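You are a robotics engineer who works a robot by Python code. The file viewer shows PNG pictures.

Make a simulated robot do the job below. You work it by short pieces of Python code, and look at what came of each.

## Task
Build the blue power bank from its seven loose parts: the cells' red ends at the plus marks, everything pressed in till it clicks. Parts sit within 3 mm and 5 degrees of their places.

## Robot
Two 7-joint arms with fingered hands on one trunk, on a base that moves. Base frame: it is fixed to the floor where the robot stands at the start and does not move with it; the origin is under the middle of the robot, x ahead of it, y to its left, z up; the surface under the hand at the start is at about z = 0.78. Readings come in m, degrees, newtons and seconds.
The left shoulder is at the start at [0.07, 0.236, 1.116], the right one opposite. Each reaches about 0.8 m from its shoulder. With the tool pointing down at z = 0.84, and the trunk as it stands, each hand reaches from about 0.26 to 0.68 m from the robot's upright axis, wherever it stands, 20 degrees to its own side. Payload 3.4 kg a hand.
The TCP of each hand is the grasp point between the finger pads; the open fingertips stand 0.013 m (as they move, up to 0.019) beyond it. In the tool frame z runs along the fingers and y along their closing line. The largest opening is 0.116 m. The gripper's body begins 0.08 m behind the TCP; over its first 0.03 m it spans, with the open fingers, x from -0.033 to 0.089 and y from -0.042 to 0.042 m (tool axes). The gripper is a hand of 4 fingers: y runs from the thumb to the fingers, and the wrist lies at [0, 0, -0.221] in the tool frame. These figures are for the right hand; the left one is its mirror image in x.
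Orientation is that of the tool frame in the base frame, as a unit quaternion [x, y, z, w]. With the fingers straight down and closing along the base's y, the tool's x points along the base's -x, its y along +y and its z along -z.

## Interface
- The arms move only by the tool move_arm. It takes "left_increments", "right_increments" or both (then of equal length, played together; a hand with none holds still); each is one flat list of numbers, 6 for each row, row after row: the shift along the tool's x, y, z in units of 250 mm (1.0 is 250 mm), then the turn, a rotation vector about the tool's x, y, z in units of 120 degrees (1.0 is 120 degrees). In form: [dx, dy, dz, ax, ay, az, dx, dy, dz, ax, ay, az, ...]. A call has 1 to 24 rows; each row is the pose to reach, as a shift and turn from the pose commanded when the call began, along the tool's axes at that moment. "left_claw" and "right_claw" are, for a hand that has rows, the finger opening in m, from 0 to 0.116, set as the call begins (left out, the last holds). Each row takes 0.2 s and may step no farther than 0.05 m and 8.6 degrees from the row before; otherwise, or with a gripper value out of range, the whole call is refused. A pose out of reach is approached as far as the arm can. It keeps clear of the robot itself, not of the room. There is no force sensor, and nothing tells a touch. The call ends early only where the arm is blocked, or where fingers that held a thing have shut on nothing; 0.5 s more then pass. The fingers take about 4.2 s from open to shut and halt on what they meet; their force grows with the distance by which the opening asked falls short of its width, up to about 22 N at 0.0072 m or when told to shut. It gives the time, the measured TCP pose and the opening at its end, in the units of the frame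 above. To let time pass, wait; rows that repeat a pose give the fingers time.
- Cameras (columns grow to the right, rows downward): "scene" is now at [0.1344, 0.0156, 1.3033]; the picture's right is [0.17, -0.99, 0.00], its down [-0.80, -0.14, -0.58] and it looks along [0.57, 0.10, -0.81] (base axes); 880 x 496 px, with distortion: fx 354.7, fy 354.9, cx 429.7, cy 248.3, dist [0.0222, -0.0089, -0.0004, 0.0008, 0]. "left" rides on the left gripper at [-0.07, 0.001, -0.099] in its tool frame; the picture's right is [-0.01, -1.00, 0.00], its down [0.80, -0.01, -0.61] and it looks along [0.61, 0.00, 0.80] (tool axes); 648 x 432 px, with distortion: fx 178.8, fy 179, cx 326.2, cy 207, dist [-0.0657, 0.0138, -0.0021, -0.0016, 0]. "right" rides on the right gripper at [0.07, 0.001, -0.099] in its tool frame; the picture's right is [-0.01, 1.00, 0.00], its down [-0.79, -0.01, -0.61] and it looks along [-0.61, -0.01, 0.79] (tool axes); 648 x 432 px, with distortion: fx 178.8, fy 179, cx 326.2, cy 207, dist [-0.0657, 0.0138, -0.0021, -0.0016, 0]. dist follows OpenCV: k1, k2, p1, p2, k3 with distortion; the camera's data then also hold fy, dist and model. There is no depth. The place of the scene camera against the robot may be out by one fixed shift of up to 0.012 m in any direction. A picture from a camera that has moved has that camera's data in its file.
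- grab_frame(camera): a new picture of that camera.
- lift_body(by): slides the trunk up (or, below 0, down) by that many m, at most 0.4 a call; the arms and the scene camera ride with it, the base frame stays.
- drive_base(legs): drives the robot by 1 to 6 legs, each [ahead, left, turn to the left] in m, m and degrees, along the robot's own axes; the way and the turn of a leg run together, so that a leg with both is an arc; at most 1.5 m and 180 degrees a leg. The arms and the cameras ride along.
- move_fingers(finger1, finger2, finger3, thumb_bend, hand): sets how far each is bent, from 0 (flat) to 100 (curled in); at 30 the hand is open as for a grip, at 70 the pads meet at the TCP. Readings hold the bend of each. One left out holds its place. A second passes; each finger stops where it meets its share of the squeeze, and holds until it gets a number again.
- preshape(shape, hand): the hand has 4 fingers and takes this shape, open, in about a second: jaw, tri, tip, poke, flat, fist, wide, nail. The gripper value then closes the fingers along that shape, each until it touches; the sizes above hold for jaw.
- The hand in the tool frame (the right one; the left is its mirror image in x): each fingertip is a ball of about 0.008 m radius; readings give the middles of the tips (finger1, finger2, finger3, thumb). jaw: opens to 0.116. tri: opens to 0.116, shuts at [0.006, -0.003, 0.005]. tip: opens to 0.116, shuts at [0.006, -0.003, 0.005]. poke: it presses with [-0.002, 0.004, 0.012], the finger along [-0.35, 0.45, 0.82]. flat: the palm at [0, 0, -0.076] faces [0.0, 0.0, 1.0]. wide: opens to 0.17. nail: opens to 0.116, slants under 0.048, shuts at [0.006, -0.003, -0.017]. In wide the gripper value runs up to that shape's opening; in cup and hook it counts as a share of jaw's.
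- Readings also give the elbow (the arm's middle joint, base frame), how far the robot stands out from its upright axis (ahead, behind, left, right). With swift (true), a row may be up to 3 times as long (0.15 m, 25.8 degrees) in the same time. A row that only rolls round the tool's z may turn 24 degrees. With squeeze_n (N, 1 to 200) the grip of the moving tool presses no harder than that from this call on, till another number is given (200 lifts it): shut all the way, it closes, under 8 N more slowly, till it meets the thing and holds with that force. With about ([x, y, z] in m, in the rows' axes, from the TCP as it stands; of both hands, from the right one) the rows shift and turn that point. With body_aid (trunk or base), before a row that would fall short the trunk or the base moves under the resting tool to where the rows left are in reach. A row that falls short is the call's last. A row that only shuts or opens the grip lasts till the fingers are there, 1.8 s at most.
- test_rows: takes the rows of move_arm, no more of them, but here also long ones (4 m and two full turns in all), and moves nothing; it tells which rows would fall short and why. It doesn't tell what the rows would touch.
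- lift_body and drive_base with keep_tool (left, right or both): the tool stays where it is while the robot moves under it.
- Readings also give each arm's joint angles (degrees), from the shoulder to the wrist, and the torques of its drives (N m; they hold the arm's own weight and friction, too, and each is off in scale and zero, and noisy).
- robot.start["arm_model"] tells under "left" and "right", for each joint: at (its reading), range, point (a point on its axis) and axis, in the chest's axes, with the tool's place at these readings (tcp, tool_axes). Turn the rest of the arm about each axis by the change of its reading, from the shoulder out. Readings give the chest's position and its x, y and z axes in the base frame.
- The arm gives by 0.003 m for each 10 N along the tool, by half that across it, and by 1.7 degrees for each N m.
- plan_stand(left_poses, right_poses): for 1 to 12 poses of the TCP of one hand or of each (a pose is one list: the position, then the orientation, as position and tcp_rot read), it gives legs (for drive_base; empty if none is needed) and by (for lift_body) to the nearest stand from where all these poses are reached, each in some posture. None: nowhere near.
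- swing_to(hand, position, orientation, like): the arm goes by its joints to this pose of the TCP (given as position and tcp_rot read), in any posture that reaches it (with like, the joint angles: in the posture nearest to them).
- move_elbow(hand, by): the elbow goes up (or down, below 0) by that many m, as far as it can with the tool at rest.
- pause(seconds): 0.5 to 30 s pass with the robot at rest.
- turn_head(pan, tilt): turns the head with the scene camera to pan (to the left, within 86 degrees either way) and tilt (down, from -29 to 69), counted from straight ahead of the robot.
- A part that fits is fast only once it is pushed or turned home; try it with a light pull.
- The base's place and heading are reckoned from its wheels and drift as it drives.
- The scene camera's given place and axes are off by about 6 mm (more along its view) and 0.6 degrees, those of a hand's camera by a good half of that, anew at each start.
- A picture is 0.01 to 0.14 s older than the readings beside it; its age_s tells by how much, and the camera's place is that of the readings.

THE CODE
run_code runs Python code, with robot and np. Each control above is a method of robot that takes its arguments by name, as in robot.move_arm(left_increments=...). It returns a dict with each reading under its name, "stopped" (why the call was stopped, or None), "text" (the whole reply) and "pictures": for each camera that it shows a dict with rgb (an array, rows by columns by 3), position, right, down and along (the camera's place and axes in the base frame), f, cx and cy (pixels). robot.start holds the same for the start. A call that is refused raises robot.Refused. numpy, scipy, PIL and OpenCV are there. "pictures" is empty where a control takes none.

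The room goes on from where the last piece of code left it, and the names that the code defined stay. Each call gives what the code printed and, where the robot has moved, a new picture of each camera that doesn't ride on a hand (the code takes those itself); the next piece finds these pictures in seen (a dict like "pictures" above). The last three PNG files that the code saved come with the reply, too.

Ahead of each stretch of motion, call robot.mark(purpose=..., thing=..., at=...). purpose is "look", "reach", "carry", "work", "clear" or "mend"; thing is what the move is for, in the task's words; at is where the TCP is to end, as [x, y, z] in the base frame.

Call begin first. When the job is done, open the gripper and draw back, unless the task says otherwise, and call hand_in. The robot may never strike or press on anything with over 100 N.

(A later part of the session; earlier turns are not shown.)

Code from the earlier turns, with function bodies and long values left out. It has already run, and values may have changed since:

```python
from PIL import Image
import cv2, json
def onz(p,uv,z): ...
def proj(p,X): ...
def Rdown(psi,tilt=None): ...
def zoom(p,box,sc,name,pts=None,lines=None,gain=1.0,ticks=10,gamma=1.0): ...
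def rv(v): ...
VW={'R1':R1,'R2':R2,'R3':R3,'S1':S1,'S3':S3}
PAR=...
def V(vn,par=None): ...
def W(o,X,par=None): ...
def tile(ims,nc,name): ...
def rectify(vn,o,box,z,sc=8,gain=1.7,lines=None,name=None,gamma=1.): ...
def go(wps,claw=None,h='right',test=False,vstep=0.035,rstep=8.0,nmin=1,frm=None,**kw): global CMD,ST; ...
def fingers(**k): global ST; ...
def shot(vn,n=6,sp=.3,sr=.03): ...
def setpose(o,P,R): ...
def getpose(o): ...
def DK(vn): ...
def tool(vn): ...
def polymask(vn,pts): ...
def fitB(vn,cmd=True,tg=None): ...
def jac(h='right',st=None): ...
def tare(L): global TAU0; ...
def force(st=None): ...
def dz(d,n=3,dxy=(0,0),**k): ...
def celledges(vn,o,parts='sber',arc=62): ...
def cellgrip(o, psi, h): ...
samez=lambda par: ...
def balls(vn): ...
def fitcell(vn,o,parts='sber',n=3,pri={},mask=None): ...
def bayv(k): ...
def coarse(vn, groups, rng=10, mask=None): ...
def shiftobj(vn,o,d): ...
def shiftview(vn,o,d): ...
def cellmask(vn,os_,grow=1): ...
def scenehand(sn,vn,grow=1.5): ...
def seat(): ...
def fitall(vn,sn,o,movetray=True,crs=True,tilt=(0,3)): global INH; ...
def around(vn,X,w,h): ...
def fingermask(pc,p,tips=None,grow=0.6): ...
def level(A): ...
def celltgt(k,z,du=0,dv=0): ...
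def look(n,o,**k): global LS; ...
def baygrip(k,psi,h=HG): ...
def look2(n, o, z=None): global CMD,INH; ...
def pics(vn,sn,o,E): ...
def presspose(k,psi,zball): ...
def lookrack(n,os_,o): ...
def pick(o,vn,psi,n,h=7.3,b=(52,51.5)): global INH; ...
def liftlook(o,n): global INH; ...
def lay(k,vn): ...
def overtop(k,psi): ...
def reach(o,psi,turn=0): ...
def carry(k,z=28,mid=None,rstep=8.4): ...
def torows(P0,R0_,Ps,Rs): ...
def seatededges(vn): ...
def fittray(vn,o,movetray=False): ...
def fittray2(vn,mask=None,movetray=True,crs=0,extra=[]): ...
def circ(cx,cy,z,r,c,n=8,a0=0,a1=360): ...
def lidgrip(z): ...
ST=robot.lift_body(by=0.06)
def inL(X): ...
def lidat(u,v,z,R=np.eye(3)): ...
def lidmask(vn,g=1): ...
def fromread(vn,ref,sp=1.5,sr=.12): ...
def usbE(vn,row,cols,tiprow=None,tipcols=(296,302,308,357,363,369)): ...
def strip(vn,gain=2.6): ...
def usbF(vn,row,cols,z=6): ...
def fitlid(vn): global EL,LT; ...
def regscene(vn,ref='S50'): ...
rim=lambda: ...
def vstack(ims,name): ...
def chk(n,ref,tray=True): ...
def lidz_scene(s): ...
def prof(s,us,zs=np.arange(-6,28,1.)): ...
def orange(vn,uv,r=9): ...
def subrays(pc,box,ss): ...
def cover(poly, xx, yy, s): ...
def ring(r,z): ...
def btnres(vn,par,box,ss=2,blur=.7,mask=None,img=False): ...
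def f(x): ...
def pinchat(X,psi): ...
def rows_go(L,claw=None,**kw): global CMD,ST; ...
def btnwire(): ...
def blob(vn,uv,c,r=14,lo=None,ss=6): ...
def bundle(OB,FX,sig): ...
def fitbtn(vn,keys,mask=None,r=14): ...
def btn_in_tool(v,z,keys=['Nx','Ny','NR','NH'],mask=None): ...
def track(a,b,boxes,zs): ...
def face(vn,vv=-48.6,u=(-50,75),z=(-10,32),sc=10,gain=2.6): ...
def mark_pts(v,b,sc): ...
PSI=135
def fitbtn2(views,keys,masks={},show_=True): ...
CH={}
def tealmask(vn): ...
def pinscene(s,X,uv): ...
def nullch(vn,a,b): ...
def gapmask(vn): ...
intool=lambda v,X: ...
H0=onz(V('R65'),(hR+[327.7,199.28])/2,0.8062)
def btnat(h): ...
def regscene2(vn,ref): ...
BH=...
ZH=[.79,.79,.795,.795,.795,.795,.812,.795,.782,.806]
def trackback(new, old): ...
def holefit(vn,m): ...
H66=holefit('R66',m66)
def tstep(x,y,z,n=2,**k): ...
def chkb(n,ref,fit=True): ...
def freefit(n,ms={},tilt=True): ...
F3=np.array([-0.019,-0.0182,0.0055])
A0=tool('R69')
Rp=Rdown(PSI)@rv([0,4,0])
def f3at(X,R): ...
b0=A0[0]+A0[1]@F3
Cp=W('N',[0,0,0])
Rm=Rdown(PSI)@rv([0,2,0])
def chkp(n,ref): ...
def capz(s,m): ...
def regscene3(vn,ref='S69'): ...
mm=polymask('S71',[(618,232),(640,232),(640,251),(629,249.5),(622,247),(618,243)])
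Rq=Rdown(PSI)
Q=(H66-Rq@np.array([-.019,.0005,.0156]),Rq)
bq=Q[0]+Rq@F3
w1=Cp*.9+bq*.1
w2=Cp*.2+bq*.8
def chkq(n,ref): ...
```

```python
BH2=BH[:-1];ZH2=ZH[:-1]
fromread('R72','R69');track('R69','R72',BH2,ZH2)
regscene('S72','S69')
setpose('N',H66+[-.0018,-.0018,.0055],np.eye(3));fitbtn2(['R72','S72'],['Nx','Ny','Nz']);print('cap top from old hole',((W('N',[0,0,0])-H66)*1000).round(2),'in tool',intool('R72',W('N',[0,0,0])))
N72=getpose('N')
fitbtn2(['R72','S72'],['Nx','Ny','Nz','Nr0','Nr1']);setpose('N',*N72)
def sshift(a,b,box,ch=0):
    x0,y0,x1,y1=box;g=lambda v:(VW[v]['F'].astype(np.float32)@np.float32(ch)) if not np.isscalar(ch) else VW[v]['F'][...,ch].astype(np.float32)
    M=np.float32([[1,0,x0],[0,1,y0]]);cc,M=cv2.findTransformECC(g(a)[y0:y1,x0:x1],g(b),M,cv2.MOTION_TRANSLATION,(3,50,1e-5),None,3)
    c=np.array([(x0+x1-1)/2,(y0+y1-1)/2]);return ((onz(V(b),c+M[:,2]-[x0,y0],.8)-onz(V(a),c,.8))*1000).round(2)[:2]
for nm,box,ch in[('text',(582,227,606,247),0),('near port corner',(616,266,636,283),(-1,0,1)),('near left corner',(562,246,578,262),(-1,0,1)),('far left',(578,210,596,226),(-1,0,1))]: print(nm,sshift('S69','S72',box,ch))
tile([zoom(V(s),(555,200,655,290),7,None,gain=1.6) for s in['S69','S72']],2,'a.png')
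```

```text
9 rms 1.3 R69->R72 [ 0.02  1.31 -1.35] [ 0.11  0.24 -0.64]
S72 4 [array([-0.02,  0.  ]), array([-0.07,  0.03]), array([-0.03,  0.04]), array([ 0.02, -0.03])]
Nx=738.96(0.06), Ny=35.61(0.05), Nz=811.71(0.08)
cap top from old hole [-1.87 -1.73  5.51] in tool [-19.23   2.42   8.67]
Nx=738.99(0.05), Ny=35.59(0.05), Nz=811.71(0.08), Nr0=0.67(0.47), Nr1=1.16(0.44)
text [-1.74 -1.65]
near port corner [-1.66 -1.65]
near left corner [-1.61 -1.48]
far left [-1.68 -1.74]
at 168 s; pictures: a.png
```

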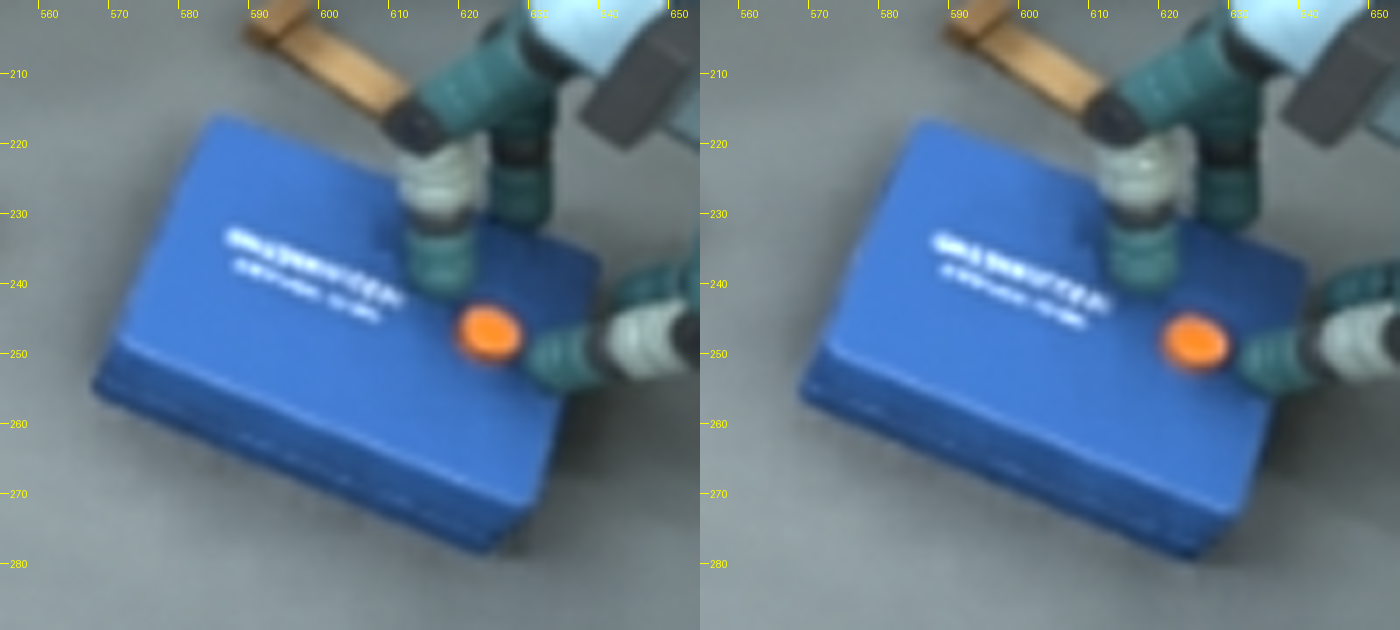

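```python
H66=H66+np.array([-.0017,-.00165,0]);tare(['R67','R72'])
tstep(-0.2,1.7,-0.3,2,squeeze_n=10)
fingers(finger2=71,finger3=71);force()
def chkr(n,ref):
    r,s='R%d'%n,'S%d'%n
    shot(r);shot(s);fromread(r,ref);track('R72',r,BH2,ZH2);regscene(s,'S69');CH[s]=CH['S65'];CH[r]=CH['R65'];print('hole in tool',intool(r,H66),VW[r]['st']['right_fingertips'])
    for nm,box,ch in[('text',(582,227,606,247),0),('port corner',(616,266,636,283),(-1,0,1)),('left corner',(562,246,578,262),(-1,0,1))]: print(nm,sshift('S72',s,box,ch),end='; ')
    print();return [zoom(V(r),(300,190,356,232),12,None,gain=2.0),zoom(V(s),(596,232,652,288),9,None,gain=1.6)]
i1=chkr(73,'R72')
dz(4,3);force()
i2=chkr(74,'R73');tile(i1+i2,2,'a.png')
```

```text
t 168.3 P [756.2  22.5 823.2] yaw 135.22 err mm [ 3.  -0.7  1.1] deg [-0.47  0.01 -0.22] w 0.0249 bend [62.0, 62.0, 62.0, 62.0] 
  q [71.0, 31.6, -77.7, 47.8, -103.7, 81.0, -29.8] tau [14.4, 1.11, 4.73, 1.74, -0.06, 0.1, 0.24]
t 169.7 None fingers 0.0249 [62.0, 70.0, 70.0, 62.0] [[0.019, 0.0205, 0.0051], [-0.0191, 0.0081, 0.0036], [-0.0195, -0.0083, 0.0039], [0.0191, -0.0196, 0.0056]]
force on hand [ 2.9  0.2 -2.4] fz only -0.4 dtau [ 0.12  0.46  0.11  0.07  0.14  0.01 -0.02]
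9 rms 1.85 R72->R73 [ 0.11  1.29 -1.15] [0.01 0.03 0.02]
S73 4 [array([-0.07, -0.04]), array([-0.11, -0.01]), array([-0.1 , -0.04]), array([-0.02, -0.01])]
hole in tool [-19.29   0.93  15.33] [[0.019, 0.0205, 0.0051], [-0.0191, 0.0081, 0.0036], [-0.0195, -0.0083, 0.0039], [0.0191, -0.0196, 0.0056]]
text [-0.02  0.06]; port corner [-0.18  0.2 ]; left corner [-0.08  0.02]; 
t 170.7 P [755.8  22.9 826.3] yaw 135.08 err mm [ 2.5 -0.3  0.2] deg [-0.51  0.16 -0.08] w 0.0249 bend [62.0, 71.0, 70.0, 62.0] 
  q [71.2, 32.1, -77.7, 48.8, -103.7, 81.5, -29.4] tau [14.95, 0.26, 4.83, 1.39, -0.08, 0.01, 0.19]
force on hand [-4.5  0.2  2.4] fz only -0.5 dtau [ 0.25 -0.2   0.2  -0.24  0.02  0.05 -0.02]
9 rms 2.38 R72->R74 [-0.54  1.65 -4.43] [0.05 0.05 0.04]
S74 4 [array([-0.03, -0.02]), array([-0.08, -0.  ]), array([-0.06, -0.02]), array([ 0.03, -0.01])]
hole in tool [-18.65   0.59  18.59] [[0.019, 0.0205, 0.0051], [-0.0186, 0.0063, 0.005], [-0.0195, -0.0083, 0.0039], [0.0191, -0.0196, 0.0056]]
text [0.89 1.07]; port corner [0.62 1.09]; left corner [0.71 1.01];
at 171 s; pictures: scene, a.png
```

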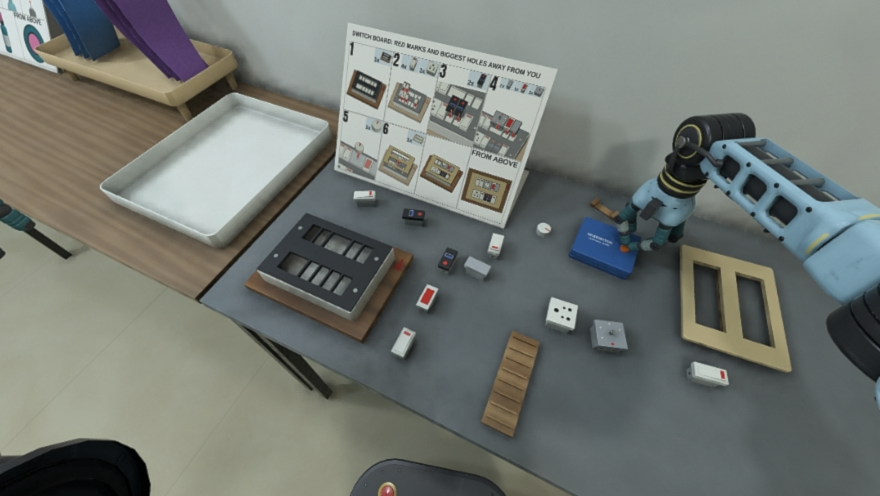

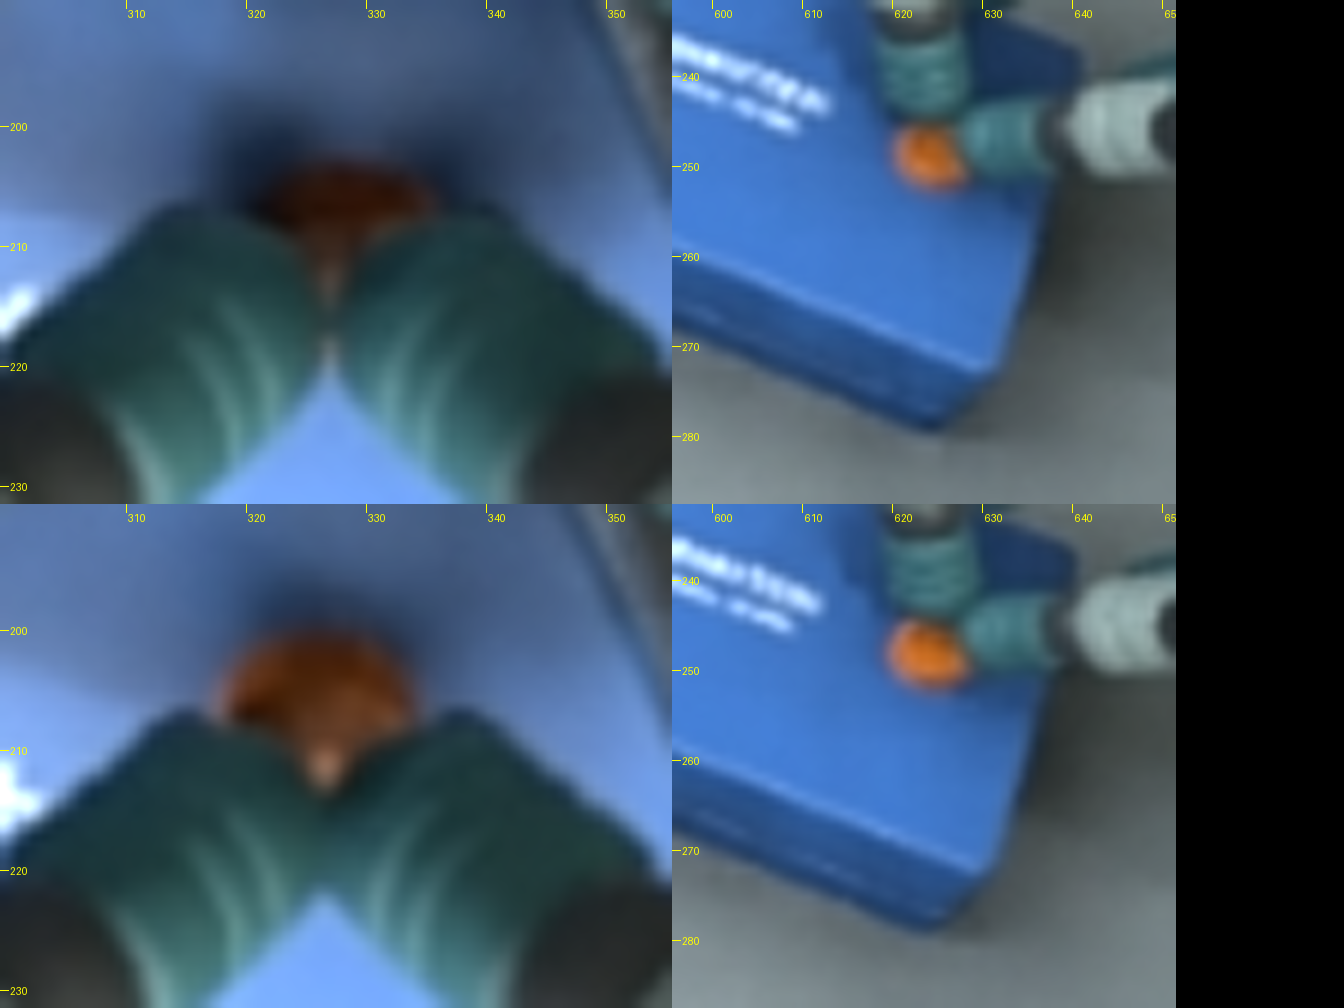

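```python
robot.mark(purpose='work',thing='orange button of the power bank',at=(CMD[0]-[0,0,.003]).tolist())
tstep(0.2,0,13,5);force()
i1=chkr(75,'R74');tile(i2+i1,2,'a.png')
```

```text
t 172.3 P [756.1  23.7 821.3] yaw 135.07 err mm [2.7 0.6 8.2] deg [-0.05 -0.09 -0.07] w 0.0249 bend [62.0, 70.0, 72.0, 62.0] 
  q [70.9, 30.8, -77.5, 46.0, -103.3, 80.7, -30.9] tau [4.95, -0.59, 0.57, 0.65, 0.05, 0.41, 0.14]
force on hand [-0.9 -0.8 19.2] fz only 18.3 dtau [-9.75 -1.06 -4.06 -0.98  0.15  0.45 -0.06]
9 rms 1.32 R72->R75 [-0.64 -0.04 -0.02] [-0.01 -0.15  0.38]
S75 4 [array([ 0.15, -0.05]), array([ 0.17, -0.43]), array([ 0.01, -0.5 ]), array([-0.26, -0.02])]
hole in tool [-18.5    2.34  14.23] [[0.019, 0.0205, 0.0051], [-0.0193, 0.0075, 0.0034], [-0.0193, -0.0064, 0.0018], [0.0191, -0.0196, 0.0056]]
text [0.57 1.1 ]; port corner [0.46 1.39]; left corner [0.4  0.96];
at 172 s; pictures: scene, a.png
```

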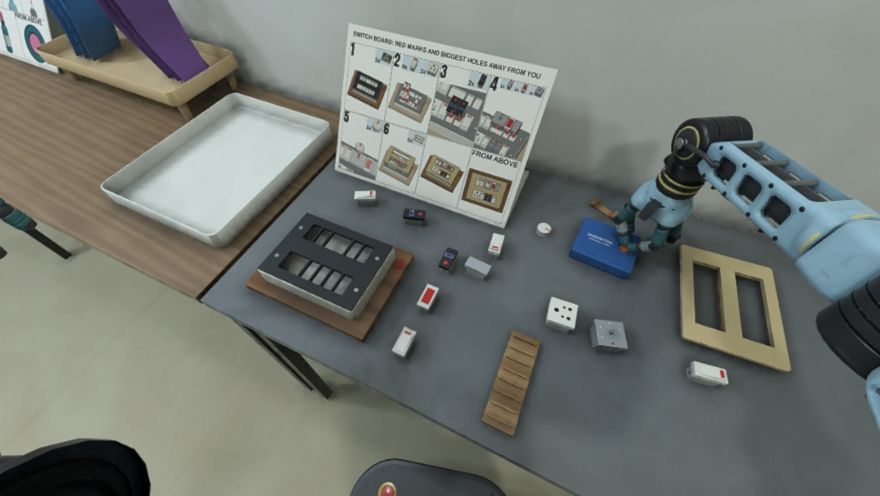

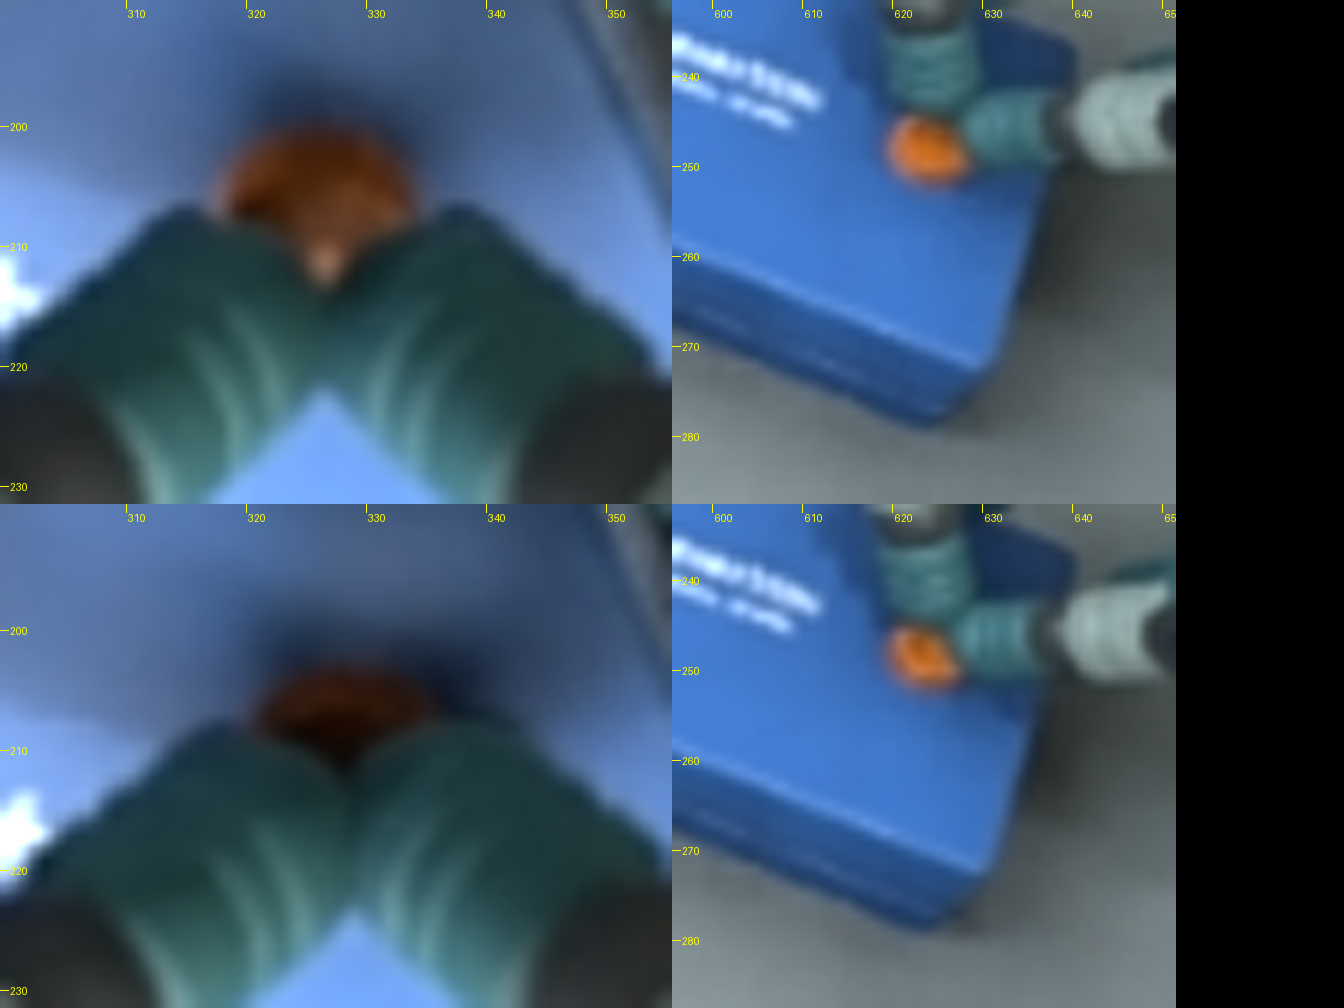

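```python
END=(np.array([0.60,-0.05,0.98]),Rdown(115))
robot.mark(purpose='clear',thing='power bank',at=END[0].tolist())
dz(36,4)
shot('R76');shot('S76');fromread('R76','R72');track('R65','R76',[(170,88,200,128),(224,86,254,124),(412,38,440,70),(448,78,470,100),(445,205,480,240),(495,245,515,262)],[.79,.79,.795,.795,.795,.812]);regscene('S76','S69');CH['S76']=CH['S65'];CH['R76']=CH['R65']
d=np.mean([sshift('S72','S76',box,ch) for box,ch in[((582,227,606,247),0),((616,266,636,283),(-1,0,1))]],0);print(d);H76=H66+np.r_[d,0]/1000
setpose('N',H76+[0,0,.0055],np.eye(3));m=polymask('R76',[(290,206),(360,206),(360,240),(290,240)])
fitbtn2(['R76','S76'],['Nx','Ny','Nz'],{'R76':m});print('cap top from hole',((W('N',[0,0,0])-H76)*1000).round(2))
setpose('N',H76+[-.00017,-.00008,.0055],np.eye(3));print('scene only',capz('S76',None))
tile([zoom(V('R76'),(290,175,366,235),9,None,gain=2.0),zoom(V('S76'),(560,205,650,285),7,None,gain=1.6)],2,'a.png')
wps=[(CMD[0]+[-0.015,-0.005,0.05],Rdown(132)),END]
t=go(wps,frm=CMD,test=True)
if 'every row is in reach' in t['text']:
    go(wps,claw=0.116,frm=CMD,vstep=0.025)
    shot('R77');shot('S77')
    Image.fromarray(VW['S77']['rgb']).resize((1760,992),Image.LANCZOS).save('b.png')
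    Image.fromarray(VW['R77']['rgb']).resize((1296,864),Image.LANCZOS).save('c.png')
    print(VW['R77']['st']['right_width'],VW['R77']['st']['right_bend'])
```

```text
t 173.6 P [756.2  24.  852.2] yaw 135.04 err mm [2.8 0.9 3.1] deg [-0.52  0.16 -0.04] w 0.0249 bend [62.0, 70.0, 71.0, 62.0] 
  q [73.3, 33.6, -77.3, 51.8, -103.3, 84.2, -28.1] tau [15.02, 0.22, 5.05, 1.38, -0.05, 0.1, 0.22]
6 rms 1.87 R65->R76 [ -1.11   0.78 -11.74] [ 0.17  0.05 -0.45]
S76 4 [array([-0.06, -0.06]), array([-0.08, -0.01]), array([-0.07,  0.01]), array([-0.12, -0.2 ])]
[0.41 0.87]
Nx=739.50(0.05), Ny=36.94(0.05), Nz=811.74(0.09)
cap top from hole [-0.03  0.37  5.54]
scene only 5.24
8 rows: every row is in reach
right fingertips at the last pose, as now bent (base frame): [[0.595, -0.074, 0.977], [0.591, -0.034, 0.978], [0.604, -0.028, 0.978], [0.631, -0.057, 0.977]]
t 176.3 P [600.6 -51.  982.2] yaw 115.18 err mm [ 0.6 -1.   2.2] deg [-0.32  0.16 -0.18] w 0.1157 bend [30.0, 30.0, 30.0, 30.0] 
  q [75.6, 74.3, -68.5, 103.0, -92.3, 98.5, 2.4] tau [9.5, 1.21, 6.38, 0.64, -0.05, 0.06, 0.17]
0.1157 [30.0, 30.0, 30.0, 30.0]
at 176 s; pictures: scene, a.png, b.png, c.png
```

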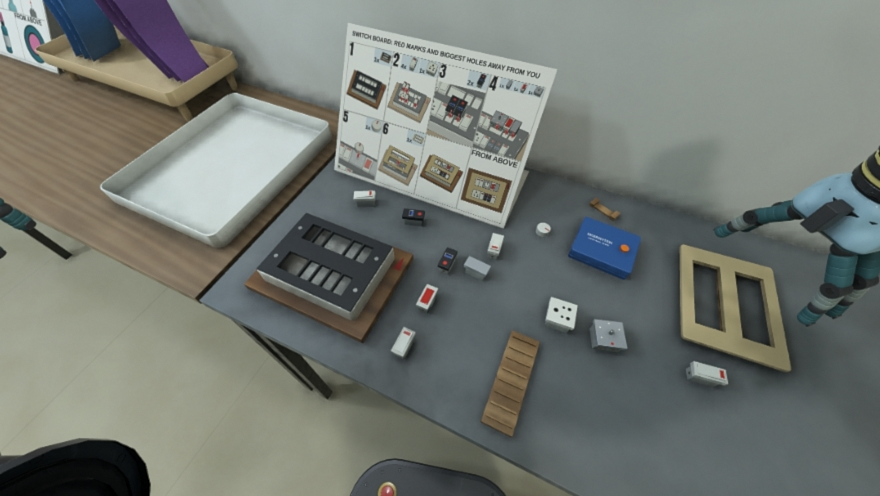

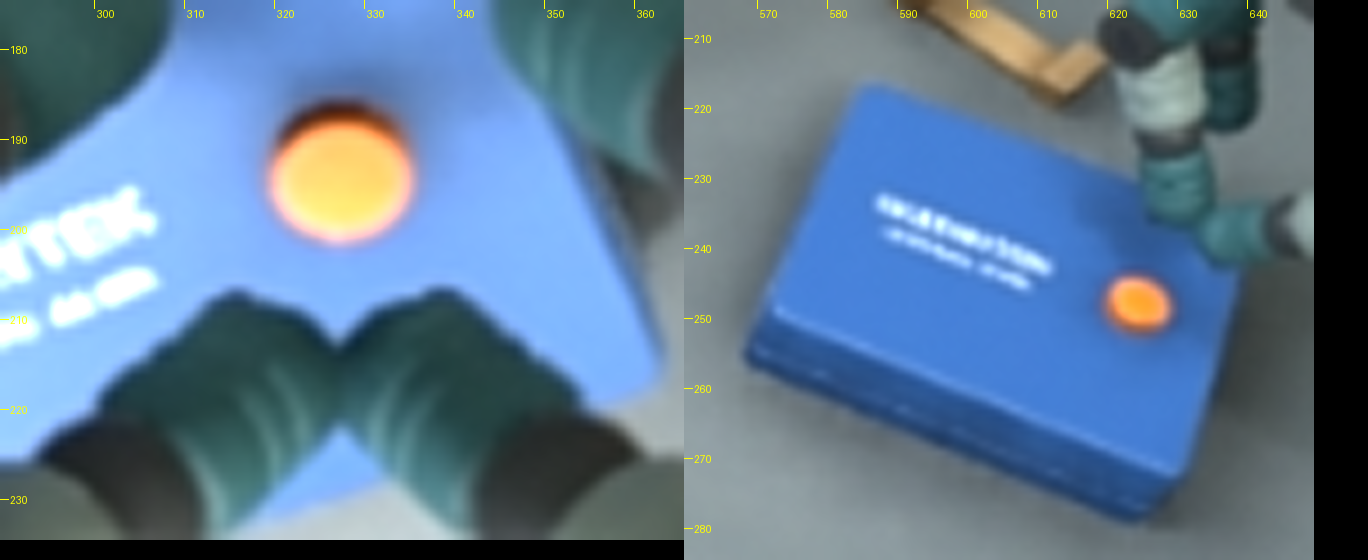

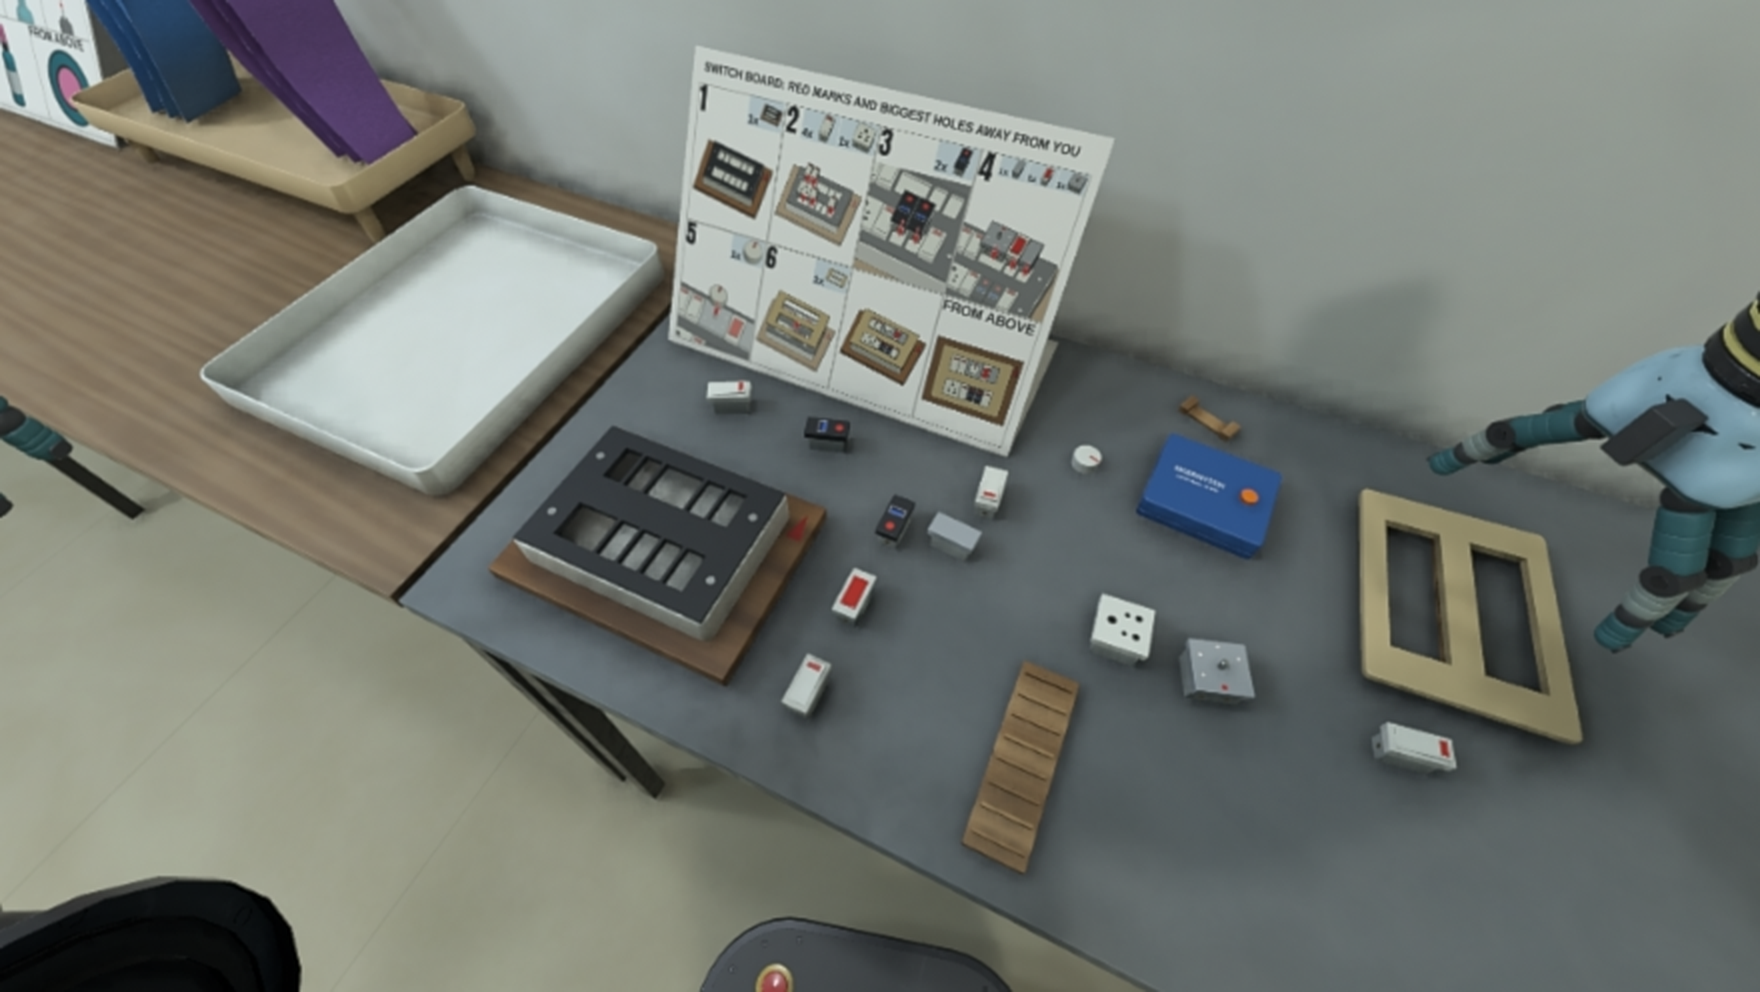

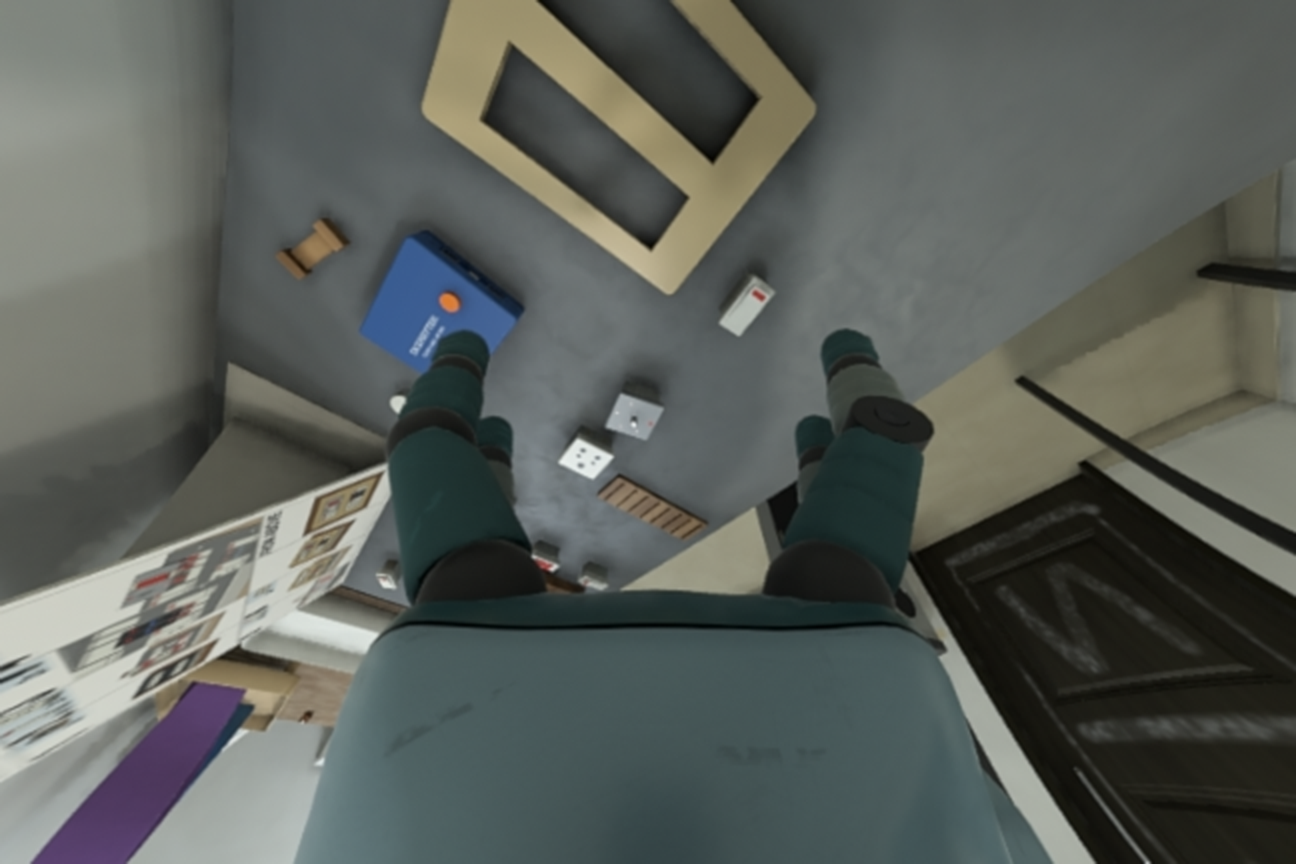

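```python
PAR.update(Ox=0.,Oy=0.,Oz=0.,Oa=0.)
print([v for v in VW if v[0]=='S'][:5])
ims=[rectify(v,'O',(330,-330,950,620),806,sc=0.8,gain=1.4) for v in['S0','R0','S77']]
tile(ims,3,'a.png')
```

```text
['S1', 'S3', 'S4', 'S6', 'S7']
at 176 s; pictures: a.png
```

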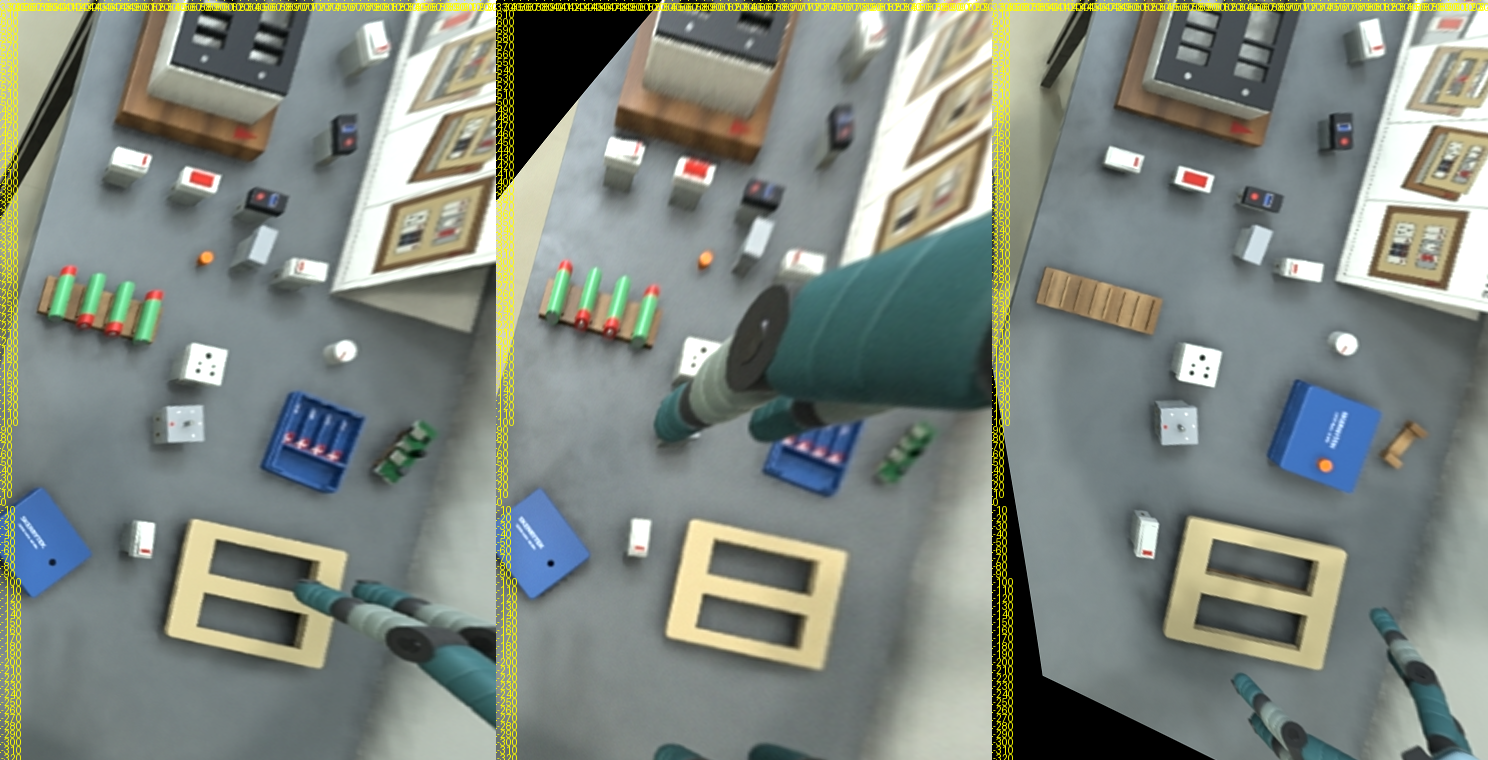

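Request:
hand_in()

```text
Handed in.
```

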